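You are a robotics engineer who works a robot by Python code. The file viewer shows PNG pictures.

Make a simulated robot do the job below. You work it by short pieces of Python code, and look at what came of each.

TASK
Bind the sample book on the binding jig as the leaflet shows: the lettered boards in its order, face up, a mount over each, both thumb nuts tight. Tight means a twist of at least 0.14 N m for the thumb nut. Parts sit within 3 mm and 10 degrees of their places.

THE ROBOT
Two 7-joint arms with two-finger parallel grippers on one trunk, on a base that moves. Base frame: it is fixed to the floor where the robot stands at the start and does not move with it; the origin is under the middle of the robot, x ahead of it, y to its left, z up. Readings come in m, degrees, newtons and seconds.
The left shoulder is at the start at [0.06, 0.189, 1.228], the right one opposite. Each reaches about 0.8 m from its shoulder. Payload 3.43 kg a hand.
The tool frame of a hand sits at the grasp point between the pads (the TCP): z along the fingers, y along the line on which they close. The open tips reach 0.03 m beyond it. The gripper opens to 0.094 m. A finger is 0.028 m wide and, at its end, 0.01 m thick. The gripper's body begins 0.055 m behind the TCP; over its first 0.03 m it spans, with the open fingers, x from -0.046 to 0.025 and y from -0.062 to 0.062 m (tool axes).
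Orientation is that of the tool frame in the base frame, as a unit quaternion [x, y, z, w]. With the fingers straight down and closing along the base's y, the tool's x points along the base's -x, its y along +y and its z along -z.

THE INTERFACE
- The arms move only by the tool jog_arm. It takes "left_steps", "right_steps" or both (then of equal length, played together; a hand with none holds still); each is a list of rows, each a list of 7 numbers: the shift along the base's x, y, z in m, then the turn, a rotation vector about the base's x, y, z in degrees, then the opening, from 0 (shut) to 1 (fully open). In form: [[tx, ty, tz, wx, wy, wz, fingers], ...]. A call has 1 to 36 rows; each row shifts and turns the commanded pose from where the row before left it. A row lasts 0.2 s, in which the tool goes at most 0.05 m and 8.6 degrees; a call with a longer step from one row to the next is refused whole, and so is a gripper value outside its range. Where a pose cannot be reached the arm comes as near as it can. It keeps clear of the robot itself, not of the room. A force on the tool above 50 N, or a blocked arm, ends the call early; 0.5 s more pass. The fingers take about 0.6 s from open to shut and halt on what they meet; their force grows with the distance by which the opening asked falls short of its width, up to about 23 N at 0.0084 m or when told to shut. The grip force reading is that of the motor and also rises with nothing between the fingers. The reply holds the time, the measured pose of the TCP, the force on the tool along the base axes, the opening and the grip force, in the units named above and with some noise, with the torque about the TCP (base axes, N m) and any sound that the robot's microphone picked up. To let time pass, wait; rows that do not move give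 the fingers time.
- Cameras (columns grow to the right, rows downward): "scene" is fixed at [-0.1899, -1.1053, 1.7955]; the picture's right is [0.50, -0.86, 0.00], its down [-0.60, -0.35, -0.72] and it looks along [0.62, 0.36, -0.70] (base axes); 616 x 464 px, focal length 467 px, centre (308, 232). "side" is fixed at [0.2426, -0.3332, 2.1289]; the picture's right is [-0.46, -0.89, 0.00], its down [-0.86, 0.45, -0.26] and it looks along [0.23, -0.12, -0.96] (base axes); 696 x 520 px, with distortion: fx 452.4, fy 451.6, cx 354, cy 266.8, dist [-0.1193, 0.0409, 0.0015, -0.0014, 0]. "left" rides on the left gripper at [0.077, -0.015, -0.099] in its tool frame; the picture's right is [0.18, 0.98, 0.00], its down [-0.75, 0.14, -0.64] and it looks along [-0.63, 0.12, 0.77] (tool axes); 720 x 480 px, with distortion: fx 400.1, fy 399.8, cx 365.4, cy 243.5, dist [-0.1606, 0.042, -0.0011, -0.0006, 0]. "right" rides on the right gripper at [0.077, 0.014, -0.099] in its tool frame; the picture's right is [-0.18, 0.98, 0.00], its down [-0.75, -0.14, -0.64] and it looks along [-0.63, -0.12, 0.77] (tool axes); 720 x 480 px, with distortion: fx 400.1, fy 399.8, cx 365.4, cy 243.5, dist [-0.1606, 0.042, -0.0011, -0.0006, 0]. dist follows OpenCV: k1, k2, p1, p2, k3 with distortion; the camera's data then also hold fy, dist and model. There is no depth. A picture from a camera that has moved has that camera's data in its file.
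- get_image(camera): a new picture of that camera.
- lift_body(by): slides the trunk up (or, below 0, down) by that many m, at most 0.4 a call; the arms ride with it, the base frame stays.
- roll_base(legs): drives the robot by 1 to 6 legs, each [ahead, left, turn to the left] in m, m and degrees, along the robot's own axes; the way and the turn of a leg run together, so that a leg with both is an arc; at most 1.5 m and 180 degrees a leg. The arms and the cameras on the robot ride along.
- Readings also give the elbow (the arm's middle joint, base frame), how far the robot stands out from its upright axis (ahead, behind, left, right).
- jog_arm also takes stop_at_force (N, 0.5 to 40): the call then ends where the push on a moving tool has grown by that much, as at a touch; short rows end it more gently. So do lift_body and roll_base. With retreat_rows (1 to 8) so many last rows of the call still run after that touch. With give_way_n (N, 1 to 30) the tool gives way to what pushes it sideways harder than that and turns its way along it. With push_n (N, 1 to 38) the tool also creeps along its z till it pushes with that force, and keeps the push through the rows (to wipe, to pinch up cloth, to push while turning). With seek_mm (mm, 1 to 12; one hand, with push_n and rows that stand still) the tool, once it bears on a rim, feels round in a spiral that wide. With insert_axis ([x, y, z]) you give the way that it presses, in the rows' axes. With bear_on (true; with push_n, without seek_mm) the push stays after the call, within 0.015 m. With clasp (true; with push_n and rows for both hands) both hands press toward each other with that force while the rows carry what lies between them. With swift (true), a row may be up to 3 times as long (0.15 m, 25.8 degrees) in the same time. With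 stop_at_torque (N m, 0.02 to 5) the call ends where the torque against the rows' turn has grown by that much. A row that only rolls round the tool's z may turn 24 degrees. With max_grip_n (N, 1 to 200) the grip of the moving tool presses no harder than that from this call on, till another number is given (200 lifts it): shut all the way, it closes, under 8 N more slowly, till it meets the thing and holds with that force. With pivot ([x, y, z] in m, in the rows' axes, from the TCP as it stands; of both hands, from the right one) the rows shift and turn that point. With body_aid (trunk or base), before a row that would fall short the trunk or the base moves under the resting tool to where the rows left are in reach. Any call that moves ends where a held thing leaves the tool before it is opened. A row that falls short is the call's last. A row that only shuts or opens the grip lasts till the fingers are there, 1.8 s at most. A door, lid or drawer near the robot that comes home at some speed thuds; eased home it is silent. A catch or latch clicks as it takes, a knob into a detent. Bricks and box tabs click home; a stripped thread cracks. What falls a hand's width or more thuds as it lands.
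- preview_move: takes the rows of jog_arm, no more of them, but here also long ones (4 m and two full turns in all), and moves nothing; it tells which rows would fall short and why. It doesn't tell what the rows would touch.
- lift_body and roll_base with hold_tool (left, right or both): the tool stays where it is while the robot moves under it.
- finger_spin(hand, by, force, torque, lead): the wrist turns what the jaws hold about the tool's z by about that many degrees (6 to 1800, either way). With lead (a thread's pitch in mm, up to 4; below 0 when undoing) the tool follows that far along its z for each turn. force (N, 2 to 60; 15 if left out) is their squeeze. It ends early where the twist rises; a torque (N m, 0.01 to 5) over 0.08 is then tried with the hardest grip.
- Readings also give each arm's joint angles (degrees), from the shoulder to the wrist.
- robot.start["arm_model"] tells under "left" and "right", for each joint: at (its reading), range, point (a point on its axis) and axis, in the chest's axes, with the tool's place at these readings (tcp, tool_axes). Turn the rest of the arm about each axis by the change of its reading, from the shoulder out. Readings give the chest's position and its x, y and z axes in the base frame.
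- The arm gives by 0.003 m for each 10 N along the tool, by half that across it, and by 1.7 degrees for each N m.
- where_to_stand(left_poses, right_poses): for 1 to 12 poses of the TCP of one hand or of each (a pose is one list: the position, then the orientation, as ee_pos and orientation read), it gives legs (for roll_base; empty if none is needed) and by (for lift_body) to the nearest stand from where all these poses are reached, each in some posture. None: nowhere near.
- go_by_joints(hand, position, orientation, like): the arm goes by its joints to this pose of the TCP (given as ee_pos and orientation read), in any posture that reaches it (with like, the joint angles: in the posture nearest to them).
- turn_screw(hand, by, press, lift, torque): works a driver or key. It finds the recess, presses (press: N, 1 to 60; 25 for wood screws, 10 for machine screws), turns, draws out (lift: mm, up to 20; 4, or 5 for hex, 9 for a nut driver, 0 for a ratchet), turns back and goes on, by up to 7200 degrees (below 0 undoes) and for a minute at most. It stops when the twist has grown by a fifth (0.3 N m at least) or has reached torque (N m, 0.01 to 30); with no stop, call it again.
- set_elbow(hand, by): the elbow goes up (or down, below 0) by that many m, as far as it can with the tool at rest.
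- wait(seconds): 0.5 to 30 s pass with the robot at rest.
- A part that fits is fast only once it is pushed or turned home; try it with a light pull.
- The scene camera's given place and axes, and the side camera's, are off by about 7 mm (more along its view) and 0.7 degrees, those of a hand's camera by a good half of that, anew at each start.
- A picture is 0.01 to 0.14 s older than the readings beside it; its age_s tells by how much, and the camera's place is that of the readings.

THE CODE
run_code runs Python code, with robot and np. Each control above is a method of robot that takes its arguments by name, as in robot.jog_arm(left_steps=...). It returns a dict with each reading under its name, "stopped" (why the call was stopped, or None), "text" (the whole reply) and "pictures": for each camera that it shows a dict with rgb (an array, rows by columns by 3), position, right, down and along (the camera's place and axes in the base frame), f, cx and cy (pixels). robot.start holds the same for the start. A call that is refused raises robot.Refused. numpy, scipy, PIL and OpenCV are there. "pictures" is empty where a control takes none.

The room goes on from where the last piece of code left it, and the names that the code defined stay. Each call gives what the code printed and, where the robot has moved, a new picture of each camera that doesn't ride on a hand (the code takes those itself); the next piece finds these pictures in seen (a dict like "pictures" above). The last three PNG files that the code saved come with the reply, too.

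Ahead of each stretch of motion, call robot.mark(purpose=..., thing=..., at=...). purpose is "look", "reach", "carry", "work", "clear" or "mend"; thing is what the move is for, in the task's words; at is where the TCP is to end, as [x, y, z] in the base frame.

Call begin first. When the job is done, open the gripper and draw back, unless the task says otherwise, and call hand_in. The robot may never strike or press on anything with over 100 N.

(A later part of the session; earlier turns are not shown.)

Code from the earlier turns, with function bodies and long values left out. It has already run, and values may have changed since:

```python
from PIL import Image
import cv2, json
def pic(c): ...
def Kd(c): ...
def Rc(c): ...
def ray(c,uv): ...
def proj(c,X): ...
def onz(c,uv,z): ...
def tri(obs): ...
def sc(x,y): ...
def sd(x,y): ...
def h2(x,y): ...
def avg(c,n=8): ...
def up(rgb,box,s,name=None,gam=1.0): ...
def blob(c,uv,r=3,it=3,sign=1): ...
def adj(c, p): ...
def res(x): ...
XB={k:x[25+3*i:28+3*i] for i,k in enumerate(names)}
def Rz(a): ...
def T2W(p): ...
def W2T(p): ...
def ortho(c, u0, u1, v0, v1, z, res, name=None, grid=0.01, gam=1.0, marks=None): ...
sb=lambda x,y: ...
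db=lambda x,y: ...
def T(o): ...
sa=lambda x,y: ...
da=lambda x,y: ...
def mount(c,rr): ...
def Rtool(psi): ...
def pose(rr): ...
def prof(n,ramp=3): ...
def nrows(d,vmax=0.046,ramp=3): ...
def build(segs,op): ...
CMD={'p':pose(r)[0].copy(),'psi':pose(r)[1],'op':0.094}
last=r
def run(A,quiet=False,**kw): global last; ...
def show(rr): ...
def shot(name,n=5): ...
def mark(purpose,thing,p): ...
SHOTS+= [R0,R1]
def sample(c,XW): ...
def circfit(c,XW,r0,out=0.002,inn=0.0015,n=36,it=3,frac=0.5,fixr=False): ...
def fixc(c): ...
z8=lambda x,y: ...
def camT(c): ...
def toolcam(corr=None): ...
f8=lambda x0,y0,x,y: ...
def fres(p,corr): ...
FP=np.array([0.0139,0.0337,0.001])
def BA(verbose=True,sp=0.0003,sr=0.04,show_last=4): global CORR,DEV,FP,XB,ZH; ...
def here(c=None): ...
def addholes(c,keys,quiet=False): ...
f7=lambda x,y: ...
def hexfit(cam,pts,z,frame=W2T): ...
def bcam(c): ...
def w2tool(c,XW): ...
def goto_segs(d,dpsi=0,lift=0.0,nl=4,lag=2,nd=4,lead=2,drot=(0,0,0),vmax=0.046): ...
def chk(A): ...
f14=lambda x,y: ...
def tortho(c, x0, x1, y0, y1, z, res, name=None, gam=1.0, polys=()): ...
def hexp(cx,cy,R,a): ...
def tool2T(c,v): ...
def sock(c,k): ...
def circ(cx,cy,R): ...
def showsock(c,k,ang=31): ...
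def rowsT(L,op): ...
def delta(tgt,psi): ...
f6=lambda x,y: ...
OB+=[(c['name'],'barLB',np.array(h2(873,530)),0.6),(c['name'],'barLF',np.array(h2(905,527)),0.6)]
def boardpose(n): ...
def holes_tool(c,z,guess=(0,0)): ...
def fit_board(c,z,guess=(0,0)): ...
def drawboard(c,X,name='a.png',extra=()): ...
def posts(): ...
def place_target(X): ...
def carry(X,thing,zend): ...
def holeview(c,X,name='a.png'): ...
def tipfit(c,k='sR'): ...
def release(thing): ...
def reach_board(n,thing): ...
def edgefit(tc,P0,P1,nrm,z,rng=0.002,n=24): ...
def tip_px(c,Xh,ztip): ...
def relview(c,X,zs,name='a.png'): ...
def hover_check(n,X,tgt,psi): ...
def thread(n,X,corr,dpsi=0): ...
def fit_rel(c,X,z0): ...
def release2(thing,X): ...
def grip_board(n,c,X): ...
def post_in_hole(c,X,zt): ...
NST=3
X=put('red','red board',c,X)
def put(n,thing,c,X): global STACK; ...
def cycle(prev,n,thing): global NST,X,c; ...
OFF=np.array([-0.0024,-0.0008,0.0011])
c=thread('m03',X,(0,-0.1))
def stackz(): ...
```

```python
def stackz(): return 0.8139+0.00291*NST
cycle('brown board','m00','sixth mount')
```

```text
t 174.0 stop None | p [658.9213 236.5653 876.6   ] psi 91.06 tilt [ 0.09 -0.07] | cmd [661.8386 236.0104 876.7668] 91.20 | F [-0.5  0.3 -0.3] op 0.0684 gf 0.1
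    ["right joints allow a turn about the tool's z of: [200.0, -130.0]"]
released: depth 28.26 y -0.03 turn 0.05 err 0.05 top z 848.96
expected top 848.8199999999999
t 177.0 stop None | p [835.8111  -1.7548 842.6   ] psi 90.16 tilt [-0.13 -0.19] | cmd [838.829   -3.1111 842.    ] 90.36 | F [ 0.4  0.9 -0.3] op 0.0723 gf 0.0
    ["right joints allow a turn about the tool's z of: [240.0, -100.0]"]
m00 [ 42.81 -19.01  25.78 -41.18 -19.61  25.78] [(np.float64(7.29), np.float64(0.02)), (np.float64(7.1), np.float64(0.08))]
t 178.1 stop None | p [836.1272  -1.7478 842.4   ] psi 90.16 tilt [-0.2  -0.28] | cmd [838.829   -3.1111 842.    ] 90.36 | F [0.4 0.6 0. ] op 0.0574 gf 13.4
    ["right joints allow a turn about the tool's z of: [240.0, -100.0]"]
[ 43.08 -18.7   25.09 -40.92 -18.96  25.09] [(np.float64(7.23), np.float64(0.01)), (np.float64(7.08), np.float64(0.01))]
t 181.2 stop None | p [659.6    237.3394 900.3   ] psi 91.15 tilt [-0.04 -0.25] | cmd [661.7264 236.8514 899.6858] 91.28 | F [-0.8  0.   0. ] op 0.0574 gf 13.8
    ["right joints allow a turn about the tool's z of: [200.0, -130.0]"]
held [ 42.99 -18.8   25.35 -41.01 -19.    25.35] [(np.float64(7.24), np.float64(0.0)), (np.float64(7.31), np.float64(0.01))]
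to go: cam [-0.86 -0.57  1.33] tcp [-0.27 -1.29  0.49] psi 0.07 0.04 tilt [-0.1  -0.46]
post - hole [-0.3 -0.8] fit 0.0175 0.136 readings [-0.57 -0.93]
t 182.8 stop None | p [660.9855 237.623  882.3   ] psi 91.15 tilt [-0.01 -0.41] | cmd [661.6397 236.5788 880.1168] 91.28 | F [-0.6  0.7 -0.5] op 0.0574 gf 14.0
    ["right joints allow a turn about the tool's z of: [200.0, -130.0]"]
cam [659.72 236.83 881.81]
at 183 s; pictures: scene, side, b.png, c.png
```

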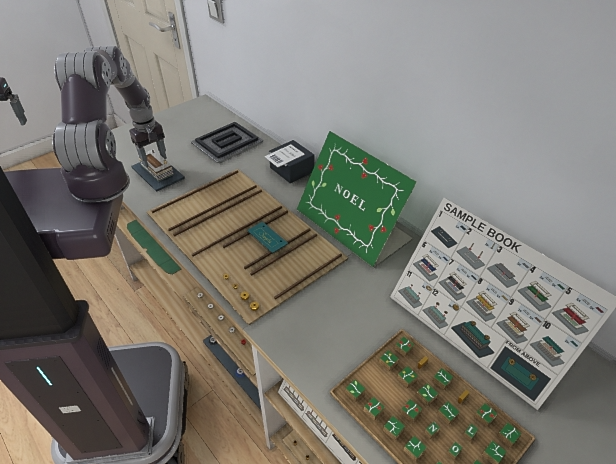

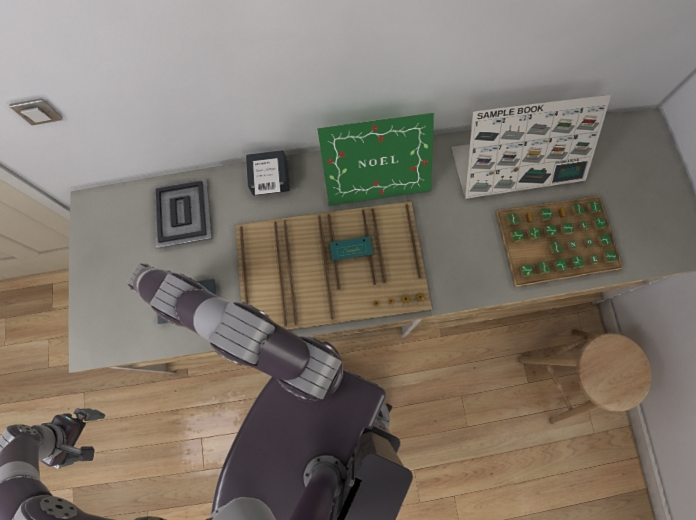

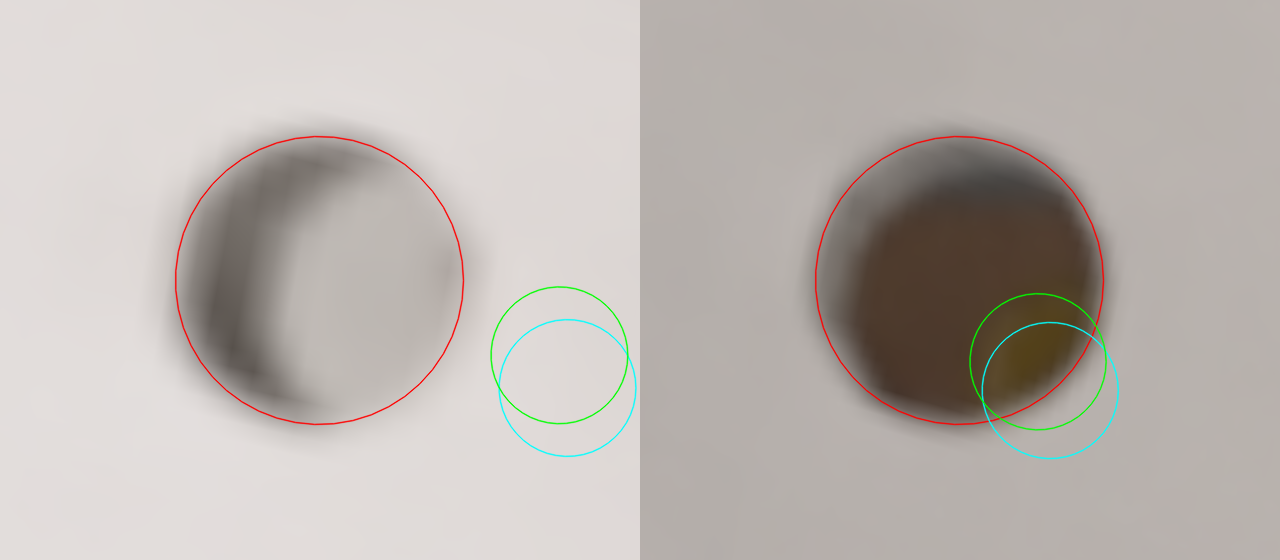

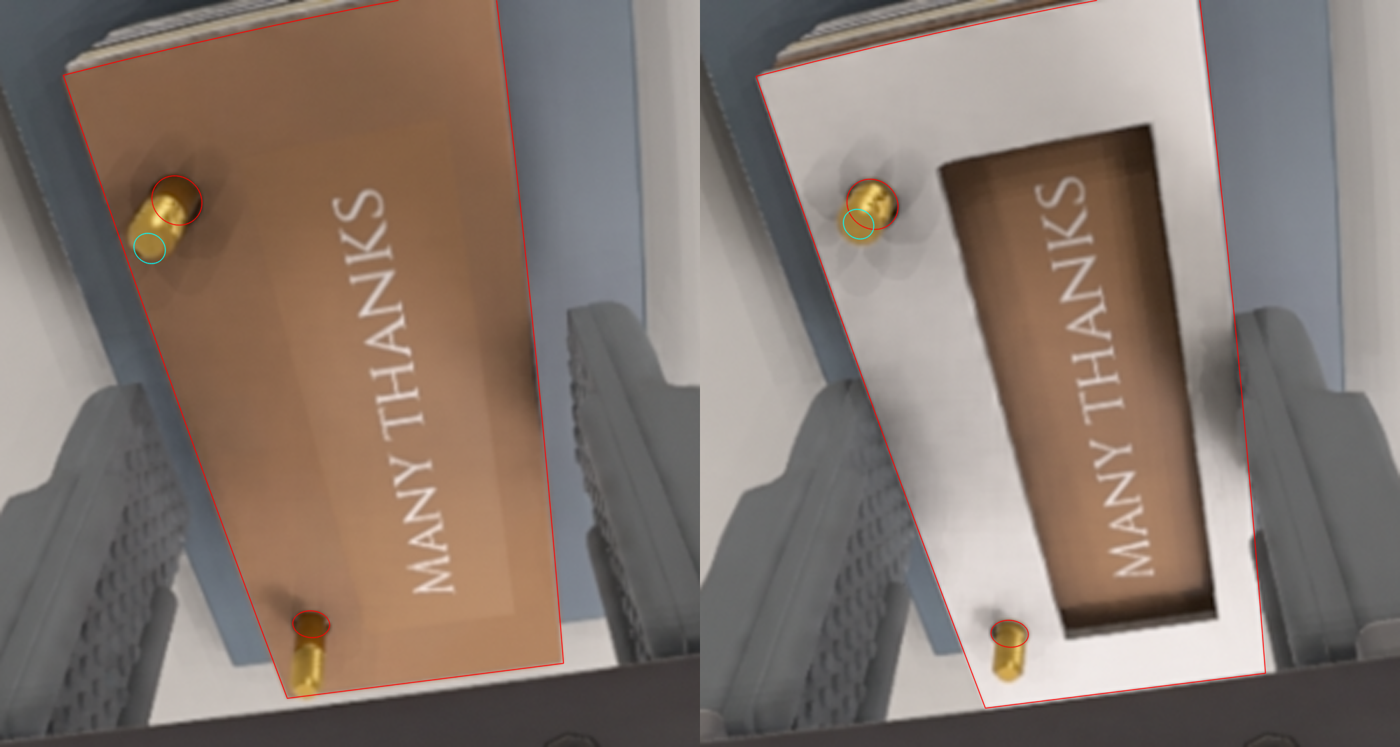

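```python
ZPICK=0.8433
cycle('sixth mount','teal','teal front cover')
```

```text
t 183.4 stop None | p [660.9855 237.623  882.4   ] psi 91.15 tilt [-0.01 -0.41] | cmd [661.6397 236.5788 880.1168] 91.28 | F [-0.1  0.5  0.1] op 0.0681 gf 0.0
    ["right joints allow a turn about the tool's z of: [200.0, -130.0]"]
released: depth 29.49 y 0.1 turn 0.19 err 0.05 top z 852.33
expected top 851.73
t 187.9 stop None | p [ 752.4144 -278.7816  844.5   ] psi 91.15 tilt [-0.04 -0.25] | cmd [ 753.0477 -278.5578  842.2   ] 90.99 | F [ 0.3  0.4 -0.6] op 0.0714 gf 0.0
    ["right joints allow a turn about the tool's z of: [280.0, -60.0]"]
teal [ 41.57 -17.67  26.41 -42.43 -18.12  26.41] [(np.float64(7.3), np.float64(0.01)), (np.float64(7.17), np.float64(0.01))]
t 188.9 stop None | p [ 752.3272 -279.1315  845.2   ] psi 91.15 tilt [-0.13 -0.19] | cmd [ 753.0477 -278.5578  842.2   ] 90.99 | F [-0.2 -0.2 -0.6] op 0.0573 gf 14.0
    ["right joints allow a turn about the tool's z of: [280.0, -60.0]"]
[ 41.35 -18.83  26.17 -42.65 -18.93  26.17] [(np.float64(7.36), np.float64(0.01)), (np.float64(7.16), np.float64(0.02))]
t 192.4 stop None | p [659.5663 237.4335 901.9   ] psi 91.15 tilt [-0.1  -0.35] | cmd [661.7133 235.1541 900.772 ] 91.18 | F [-0.5  0.5  0. ] op 0.0573 gf 13.4
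    ["right joints allow a turn about the tool's z of: [200.0, -130.0]"]
held [ 41.34 -18.87  26.29 -42.66 -18.98  26.29] [(np.float64(7.49), np.float64(0.01)), (np.float64(7.32), np.float64(0.09))]
to go: cam [-0.33 -0.97  0.15] tcp [-0.25 -3.08 -0.03] psi -0.1 -0.07 tilt [-0.13 -0.33]
post - hole [-0.  -0.5] fit 0.0117 0.248 readings [-0.29 -2.03]
t 193.8 stop None | p [659.7361 235.4762 884.5   ] psi 91.15 tilt [-0.1  -0.35] | cmd [661.6843 234.8014 883.0268] 91.18 | F [ 0.1 -0.4  0.3] op 0.0573 gf 13.8
    ["right joints allow a turn about the tool's z of: [200.0, -130.0]"]
cam [659.63 234.69 883.26]
at 194 s; pictures: scene, side, b.png, c.png
```

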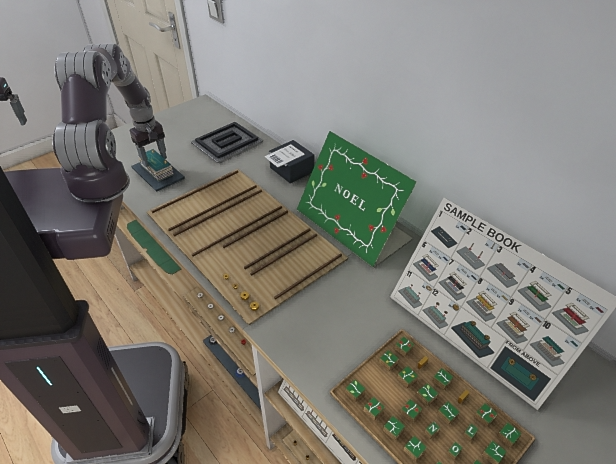

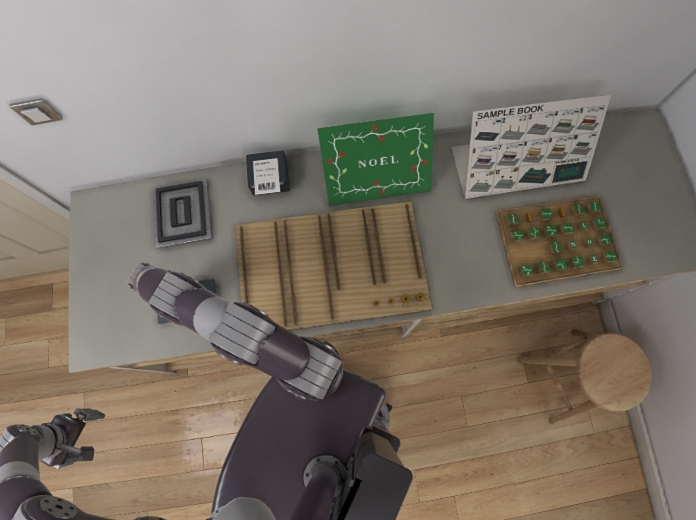

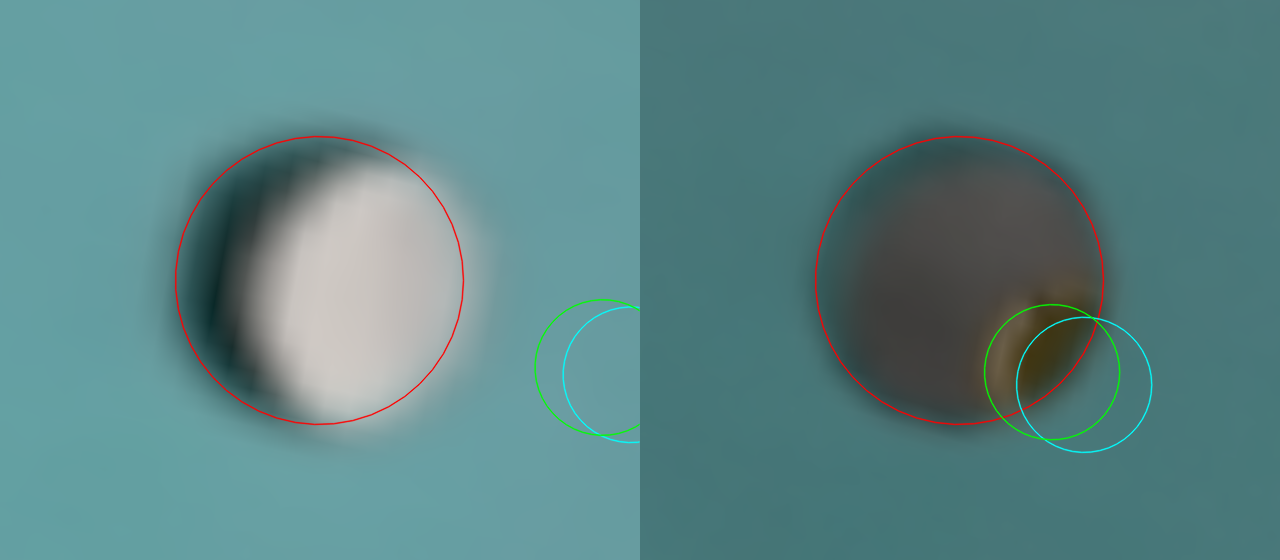

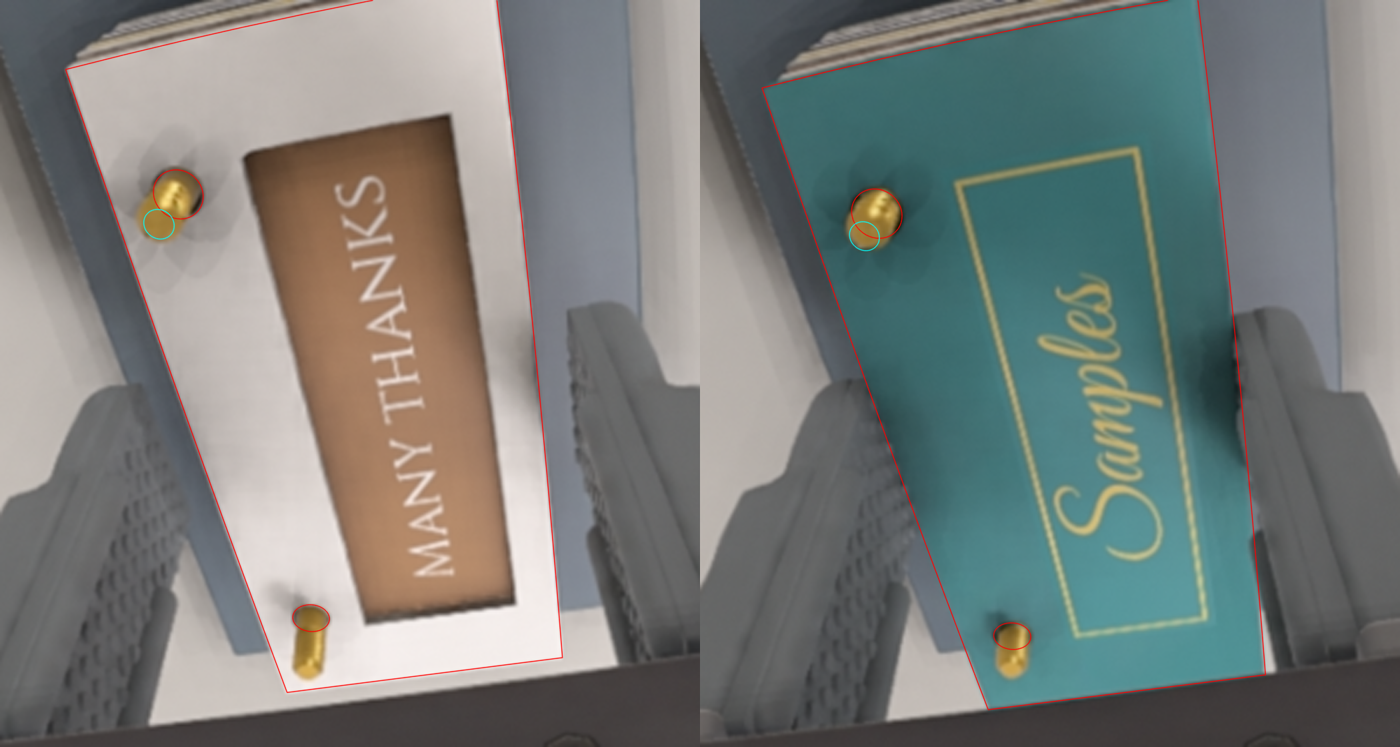

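```python
SH={s['name']:s for s in SHOTS}
up(SH['yellow pre']['rgb'],(420,0,720,300),4,'a.png',gam=0.8)
up(SH['blue pre']['rgb'],(420,0,720,300),4,'b.png',gam=0.8)
for n in('yellow pre','blue pre','m13 pre','p2 pre'):
    print(n,{k:np.round(proj(fixc(SH[n]),XB[k])[0]) for k in('w1','w2','nut1','nut2')})
```

```text
yellow pre {'w1': array([618.,  20.]), 'w2': array([ 655., -174.]), 'nut1': array([ 1316., -1729.]), 'nut2': array([  49530., -141471.])}
blue pre {'w1': array([564., 299.]), 'w2': array([577., 234.]), 'nut1': array([594., 150.]), 'nut2': array([611.,  29.])}
m13 pre {'w1': array([715., 279.]), 'w2': array([751., 214.]), 'nut1': array([807., 128.]), 'nut2': array([932., -26.])}
p2 pre {'w1': array([333.,  46.]), 'w2': array([305., -83.]), 'nut1': array([ 259., -292.]), 'nut2': array([ -157., -2323.])}
at 194 s; pictures: a.png, b.png
```

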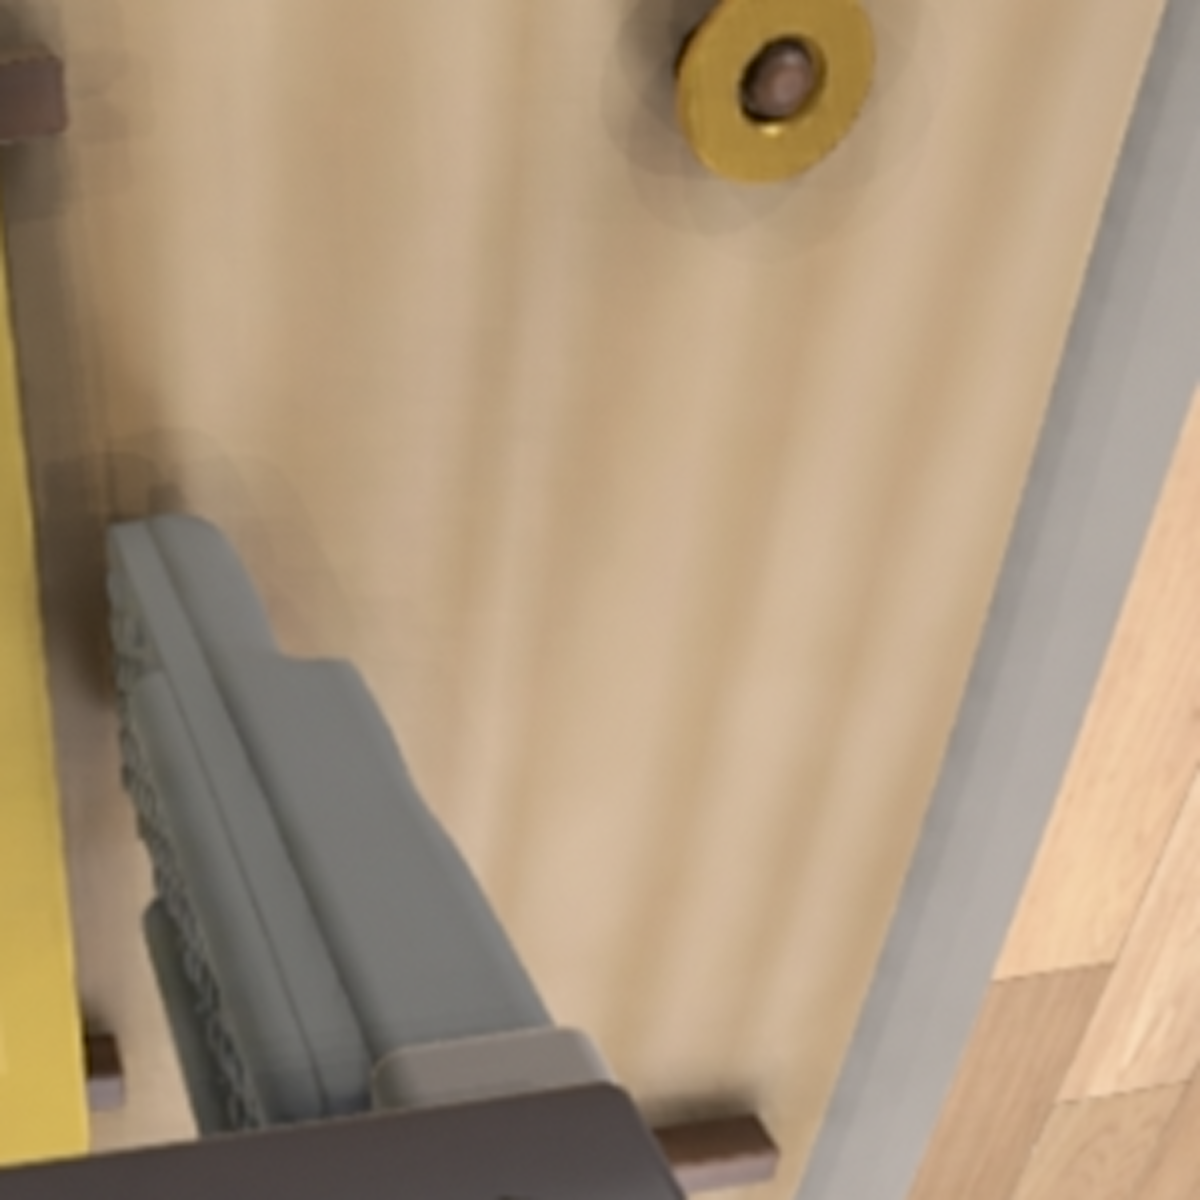

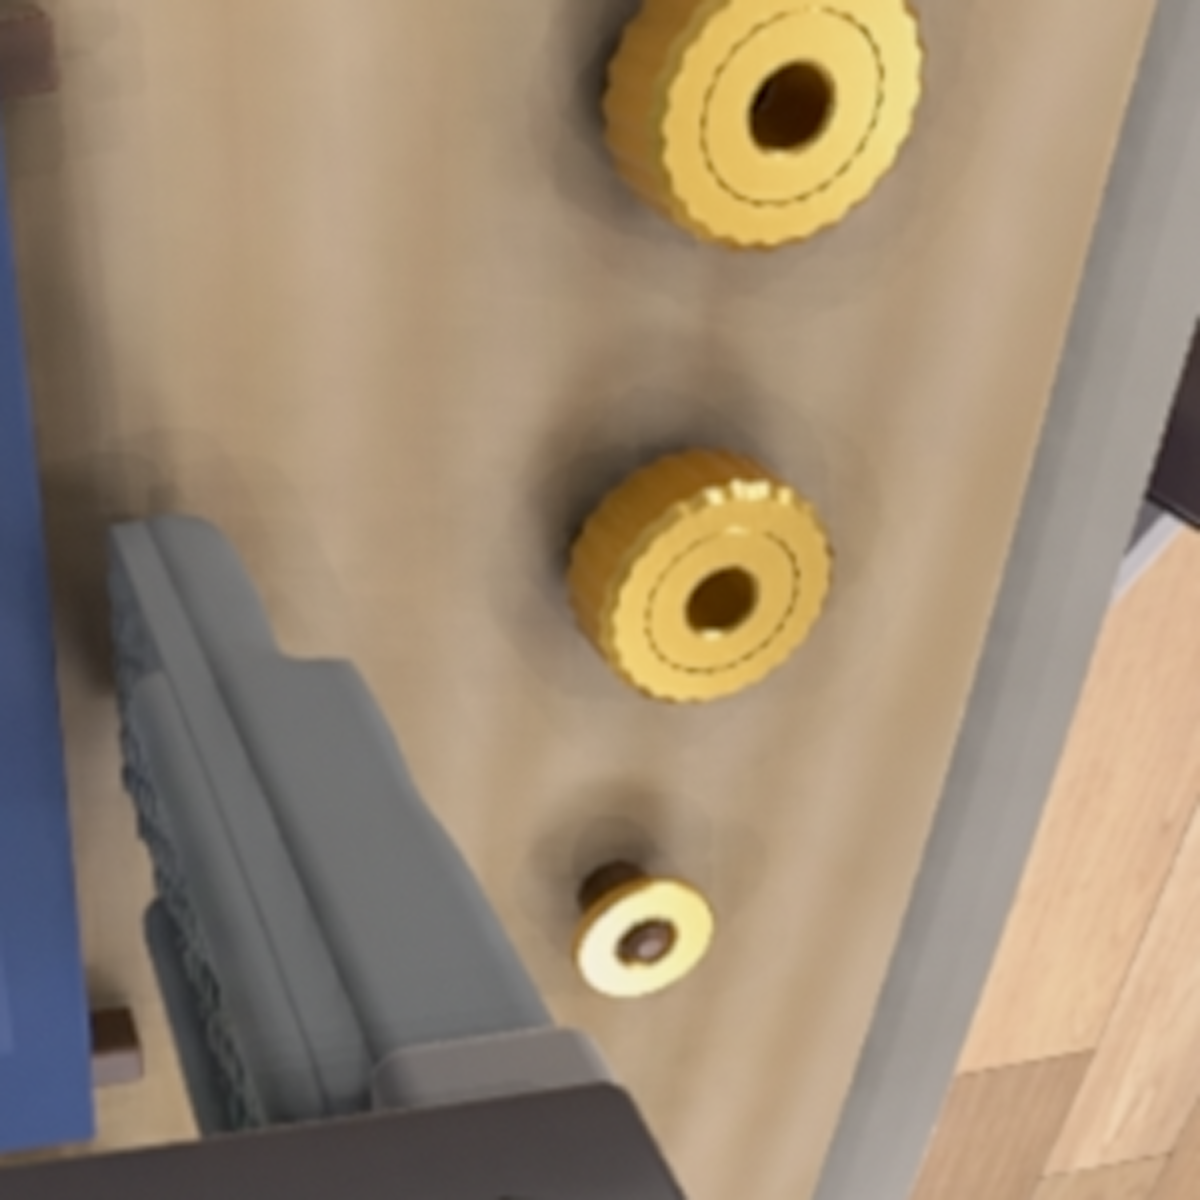

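```python
f4=lambda x,y:np.array((420+x/4-.5,y/4-.5))
addholes(SH['yellow pre'],['yellow0','yellow1','teal0','teal1'],quiet=True)
addholes(SH['blue pre'],['blue0','blue1','m130','m131'],quiet=True)
def addcirc(c,k,uv,r,**kw):
    cc=fixc(c); X0=onz(cc,uv,XB[k][2])[0]; o=circfit(cc,X0,r,**kw); print(c['name'],k,W2T(o[0])*1000,round(o[1]*2000,2),round(o[2]*1000,2))
    OB.append((c['name'],k,proj(cc,o[0])[0],0.35))
addcirc(SH['yellow pre'],'w1',f4(783,78),0.0034,out=0.001,inn=0.0007,frac=0.5)
addcirc(SH['blue pre'],'w2',f4(646,938),0.008,out=0.001,inn=0.001,frac=0.9)
addcirc(SH['blue pre'],'nut1',f4(721,600),0.0034,out=0.001,inn=0.001,frac=0.5)
addcirc(SH['blue pre'],'nut2',f4(793,106),0.0034,out=0.001,inn=0.001,frac=0.5)
SG=BA(sp=0.0006,sr=0.05,show_last=3)
for k in('sL','sR','w1','w2','nut1','nut2','p2base','p2tip'): print(k,W2T(XB[k])*1000,SG[k]*1000)
cb=bcam(SH['blue pre'])
for k,r_ in(('nut1',0.012),('w2',0.008)): print(k,circfit(cb,XB[k],r_,out=0.0007,inn=0.001,frac=0.9)[1:])
a=up(SH['blue pre']['rgb'],(540,90,650,260),7,gam=0.8).copy()
def dr(a,cam,P3,col,org,s): cv2.polylines(a,[np.round(((proj(cam,P3)+.5-org)*s-.5)*16).astype(np.int32)],True,col,1,cv2.LINE_AA,4)
for k,r_,hs in(('nut1',0.012,(0,0.010)),('w2',0.008,(0,0.002))):
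    for h_ in hs: dr(a,cb,np.c_[circ(XB[k][0],XB[k][1],r_),np.full(48,XB[k][2]-h_)],(255,0,0),[540,90],7)
dr(a,cb,np.c_[circ(XB['w2'][0],XB['w2'][1],0.0045),np.full(48,0.8068)],(0,0,255),[540,90],7)
Image.fromarray(a).save('a.png')
```

```text
yellow pre w1 [ 573.6848 -328.2962  814.3087] 7.22 0.09
blue pre w2 [ 570.6693 -371.4926  814.3079] 15.62 0.08
blue pre nut1 [ 570.4793 -415.9979  817.0383] 7.29 0.07
blue pre nut2 [ 570.4752 -460.8081  817.039 ] 7.3 0.01
cost 43.4 n 179 zh 0.8162 +- 0.0018 finger [13.7542 31.9336  0.9522]
right [ 4.13  1.29 -5.3 ] [ 0.057  0.07  -0.09 ] +- [0.18 1.15 1.43] [0.07 0.06 0.05]
  grey pre [ 0.07 -0.17  0.86] [-0.   -0.    0.01] rms 0.08
  yellow pre [-1.58 -0.13 -0.22] [0.01 0.01 0.02] rms 0.06
  blue pre [ 0.69  0.42 -0.56] [-0.   -0.01  0.  ] rms 0.03
sL [677.4629 277.4893 813.2003] [0.462  0.5844 2.0199]
sR [678.9809 193.4029 813.1984] [0.4369 0.5537 2.0195]
w1 [ 572.6351 -328.6239  815.1658] [0.3749 0.3917 1.8653]
w2 [ 572.254  -372.4383  815.1704] [0.5176 0.6323 1.866 ]
nut1 [ 572.0592 -416.4423  817.9143] [0.5312 0.5977 1.9136]
nut2 [ 572.015  -460.7425  817.9125] [0.5697 0.5335 1.9139]
p2base [ 572.4846 -284.6993  809.1353] [0.3734 0.3878 1.9657]
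p2tip [ 572.4839 -284.7265  863.0576] [0.3729 0.3874 1.8868]
nut1 (np.float64(0.011354429482818331), np.float64(0.0001441099268280682))
w2 (np.float64(0.00771784607328245), np.float64(2.6708398961552016e-05))
at 194 s; pictures: a.png
```

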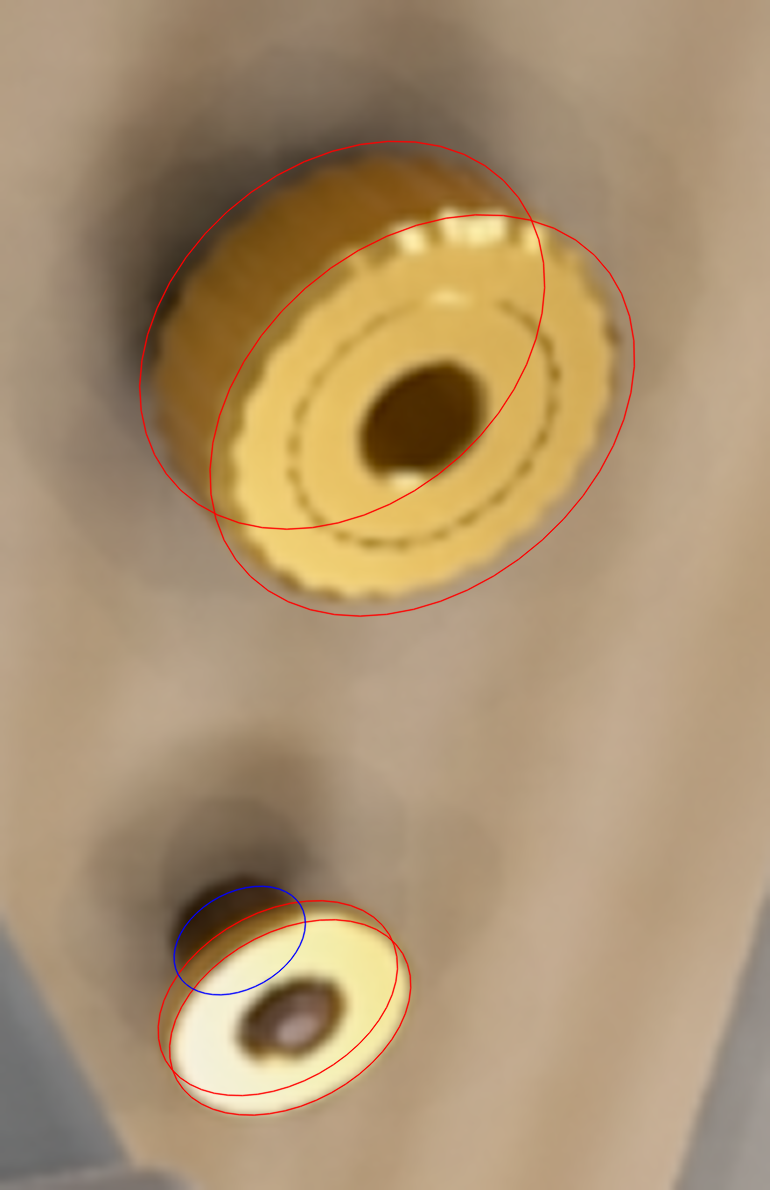

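```python
ZTIP=0.8670
top=release2('teal front cover',X); NST+=1; print(stackz()); crT=SHOTS[-1]
def reach_small(k,thing,z,op,op0):
    tgt=np.r_[W2T(XB[k])[:2],z]; d,dp=delta(tgt,90)
    lift=max(ZTIP+FP[1]+0.010-(CMD['p'][2]+OFF[2]),0.012)
    segs,N=goto_segs(d,dp,lift=lift,nl=4,lag=2,nd=6,lead=3)
    A=build(segs,[(0,op0),(4,op0),(N-6,op),(N,op)]); chk(A)
    mark('reach',thing,tgt); run(A); return shot(k+' pre',4)
def ring(c,z,r,guess=(0,0),**kw):
    tc=toolcam();tc['rgb']=c['rgb']; return circfit(tc,[guess[0],guess[1],z],r,**kw)
c=reach_small('w1','first washer',0.8432,0.027,0.068)
o=ring(c,0.028,0.008,out=0.002,inn=0.002,frac=0.8); print(o[0]*1000,o[1:]); print(w2tool(c,XB['w1'])*1000)
tortho(c,-0.02,0.02,-0.025,0.025,0.028,0.00005,'b.png',gam=0.8,polys=[(circ(o[0][0],o[0][1],o[1]),(255,0,0)),(circ(o[0][0],o[0][1],0.0036),(255,0,0))]);
```

```text
t 194.4 stop None | p [659.5478 235.4088 884.5   ] psi 91.15 tilt [ 0.03 -0.16] | cmd [661.6843 234.8014 883.0268] 91.18 | F [ 0.4  0.  -0.4] op 0.0682 gf 0.0
    ["right joints allow a turn about the tool's z of: [200.0, -130.0]"]
released: depth 29.61 y -0.02 turn 0.13 err 0.05 top z 854.19
0.85464
t 198.9 stop None | p [ 574.2692 -327.3778  844.6   ] psi 89.84 tilt [0. 0.] | cmd [ 575.0351 -327.8239  842.1   ] 90.10 | F [0.4 0.4 0.1] op 0.0272 gf 0.0
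    ["right joints allow a turn about the tool's z of: [360.0, -200.0]"]
[ 0.9857  1.2621 28.    ] (np.float64(0.007606716124585903), np.float64(9.532706223656538e-05))
[ 0.8425  1.3531 28.9165]
at 199 s; pictures: scene, side, a.png, b.png
```

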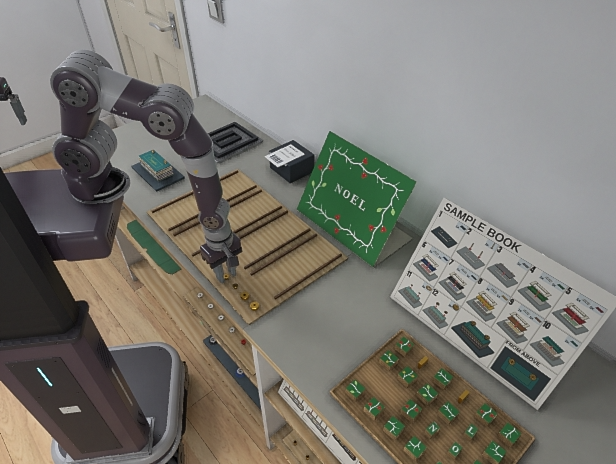

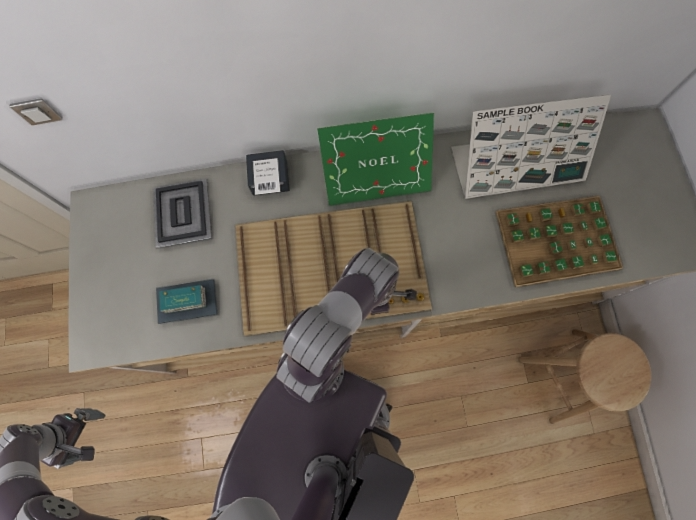

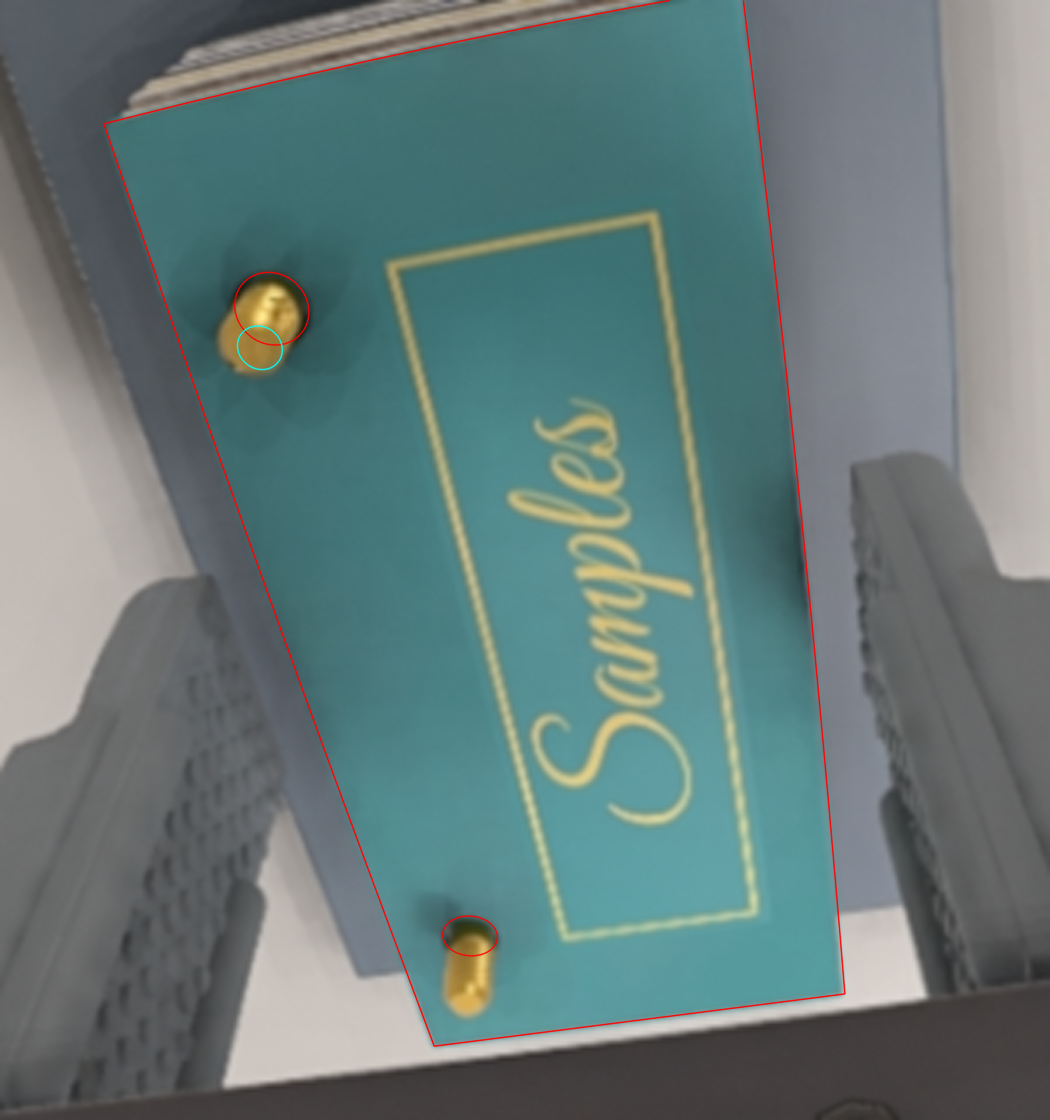

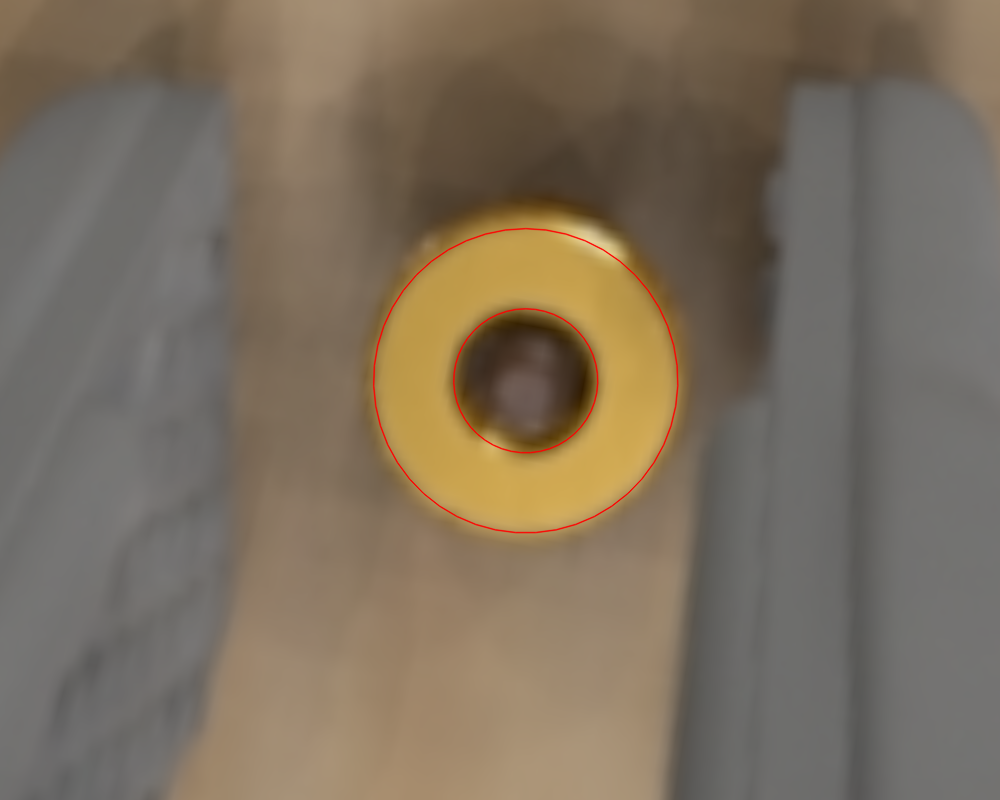

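```python
OPW=0.010
run(np.vstack([rowsT([(-1.1,0,-1.4)],0.022),rowsT([(0,0,0)],OPW)])); c=shot('w1 grip',4)
def zhere(c): return np.mean([camT(c)[0][2],pose(c['rr'])[0][2],c['cmd'][0][2]+OFF[2]])
zw=zhere(c)-XB['w1'][2]; print(zw,camT(c)[0])
o=ring(c,zw,0.0035,guess=(0.001,0),out=0.0015,inn=0.001,frac=0.6); print(o[0]*1000,o[1:]); WH=o[0].copy()
tortho(c,-0.02,0.02,-0.025,0.025,zw,0.00005,'b.png',gam=0.8,polys=[(circ(o[0][0],o[0][1],o[1]),(255,0,0)),(circ(o[0][0],o[0][1],0.008),(255,0,0))]);
```

```text
t 200.0 stop None | p [ 573.0185 -328.0381  841.9   ] psi 89.84 tilt [0. 0.] | cmd [ 573.9351 -327.8239  840.7   ] 90.10 | F [1.9 0.1 3.1] op 0.0154 gf 13.8
    ["right joints allow a turn about the tool's z of: [360.0, -200.0]"]
0.026833399473740416 [ 0.5741 -0.3281  0.8423]
[ 0.3941 -0.0254 26.8334] (np.float64(0.0036600911778172365), np.float64(9.429527795321285e-05))
at 200 s; pictures: scene, side, b.png
```

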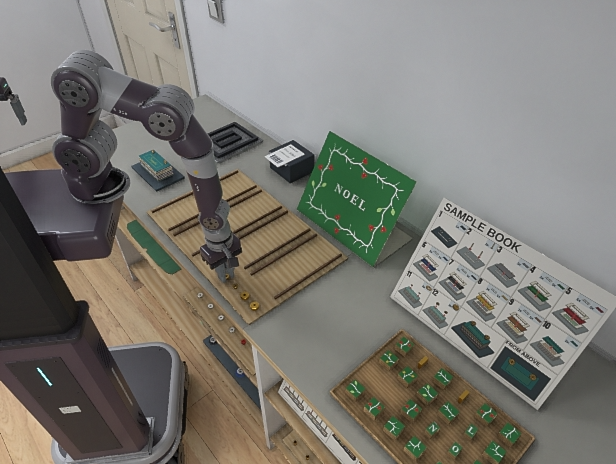

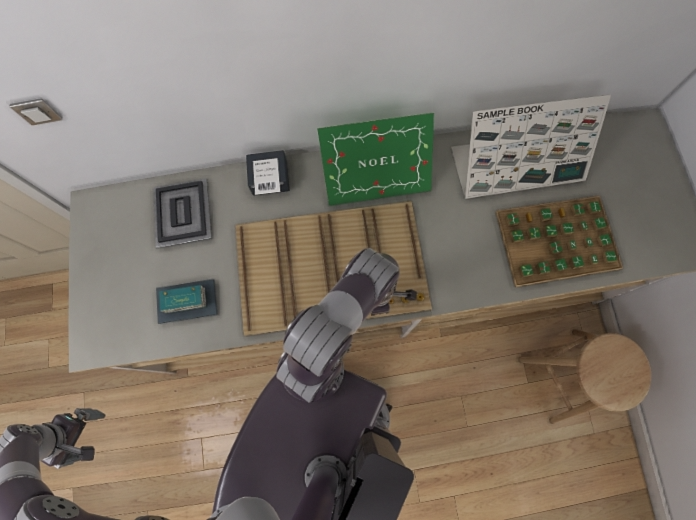

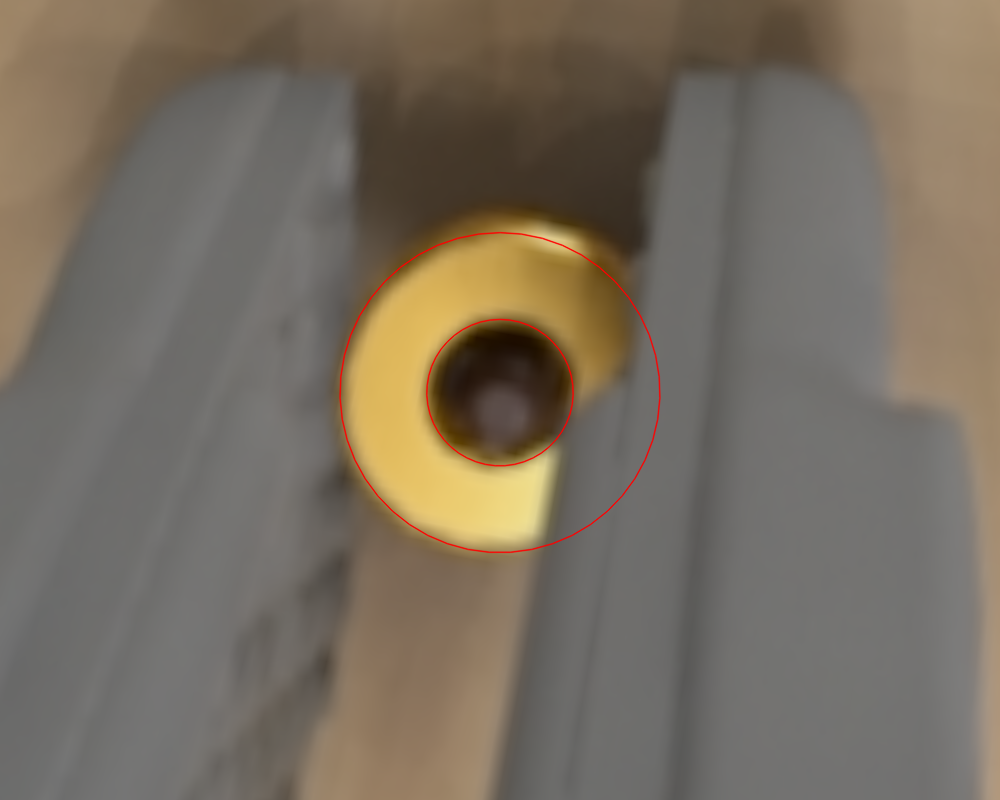

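```python
def carry_small(k,H,thick,op,thing,psi=90,gap=0.005,zend=None):
    R=Rz(psi)@np.diag([-1.,1,-1]); tgt=np.r_[(W2T(XB[k])-R@H)[:2],ZTIP+H[2]+thick+gap]; d,dp=delta(tgt,psi)
    segs,N=goto_segs(d,dp,lift=d[2]+0.016,nl=5,lag=2,nd=4,lead=2)
    A=build(segs,[(0,op),(N,op)]); chk(A)
    mark('carry',thing,np.r_[tgt[:2],zend]); run(A); return tgt
def smallview(c,k,H,rin,rout,name='b.png'):
    t=w2tool(c,XB[k]+[0,0,ZTIP-XB[k][2]]); tc=toolcam(); zt=zhere(c)-ZTIP
    def on(P2,z): return onz(tc,proj(tc,np.c_[P2,np.full(len(P2),z)]),H[2])[:,:2]
    polys=[(circ(H[0],H[1],rin),(255,0,0)),(circ(H[0],H[1],rout),(255,0,0)),(on(circ(t[0],t[1],0.002),t[2]),(0,255,255)),(on(circ(H[0],H[1],0.002),zt),(0,255,0)),(on(circ(H[0],H[1],0.0036),zhere(c)-0.8548),(0,255,0))]
    tortho(c,-0.016,0.026,-0.02,0.02,H[2],0.00004,name,gam=0.8,polys=polys)
tgt=carry_small('sL',WH,0.002,OPW,'first washer onto the left post',zend=0.8548+0.0324); c=shot('w1 hover',5)
print('to go',(tgt-camT(c)[0])*1000,(tgt-pose(last)[0])*1000)
o=ring(c,WH[2],0.0036,guess=WH[:2],out=0.0015,inn=0.001,frac=0.6); print(o[0]*1000,o[1:])
smallview(c,'sL',WH,0.0036,0.008); up(c['rgb'],(0,0,720,480),1.5,'a.png');
```

```text
t 204.4 stop None | p [677.8614 281.2662 900.9   ] psi 89.84 tilt [0. 0.] | cmd [679.8375 278.6834 899.7334] 90.10 | F [-0.3 -0.5 -0.6] op 0.0154 gf 13.1
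    ["right joints allow a turn about the tool's z of: [200.0, -130.0]"]
to go [-1.8765 -2.2378 -0.3275] [-0.4238 -3.3828 -0.0666]
[ 0.5112 -0.0387 26.8334] (np.float64(0.0036544414657954175), np.float64(9.973520029796907e-05))
at 204 s; pictures: scene, side, b.png, a.png
```

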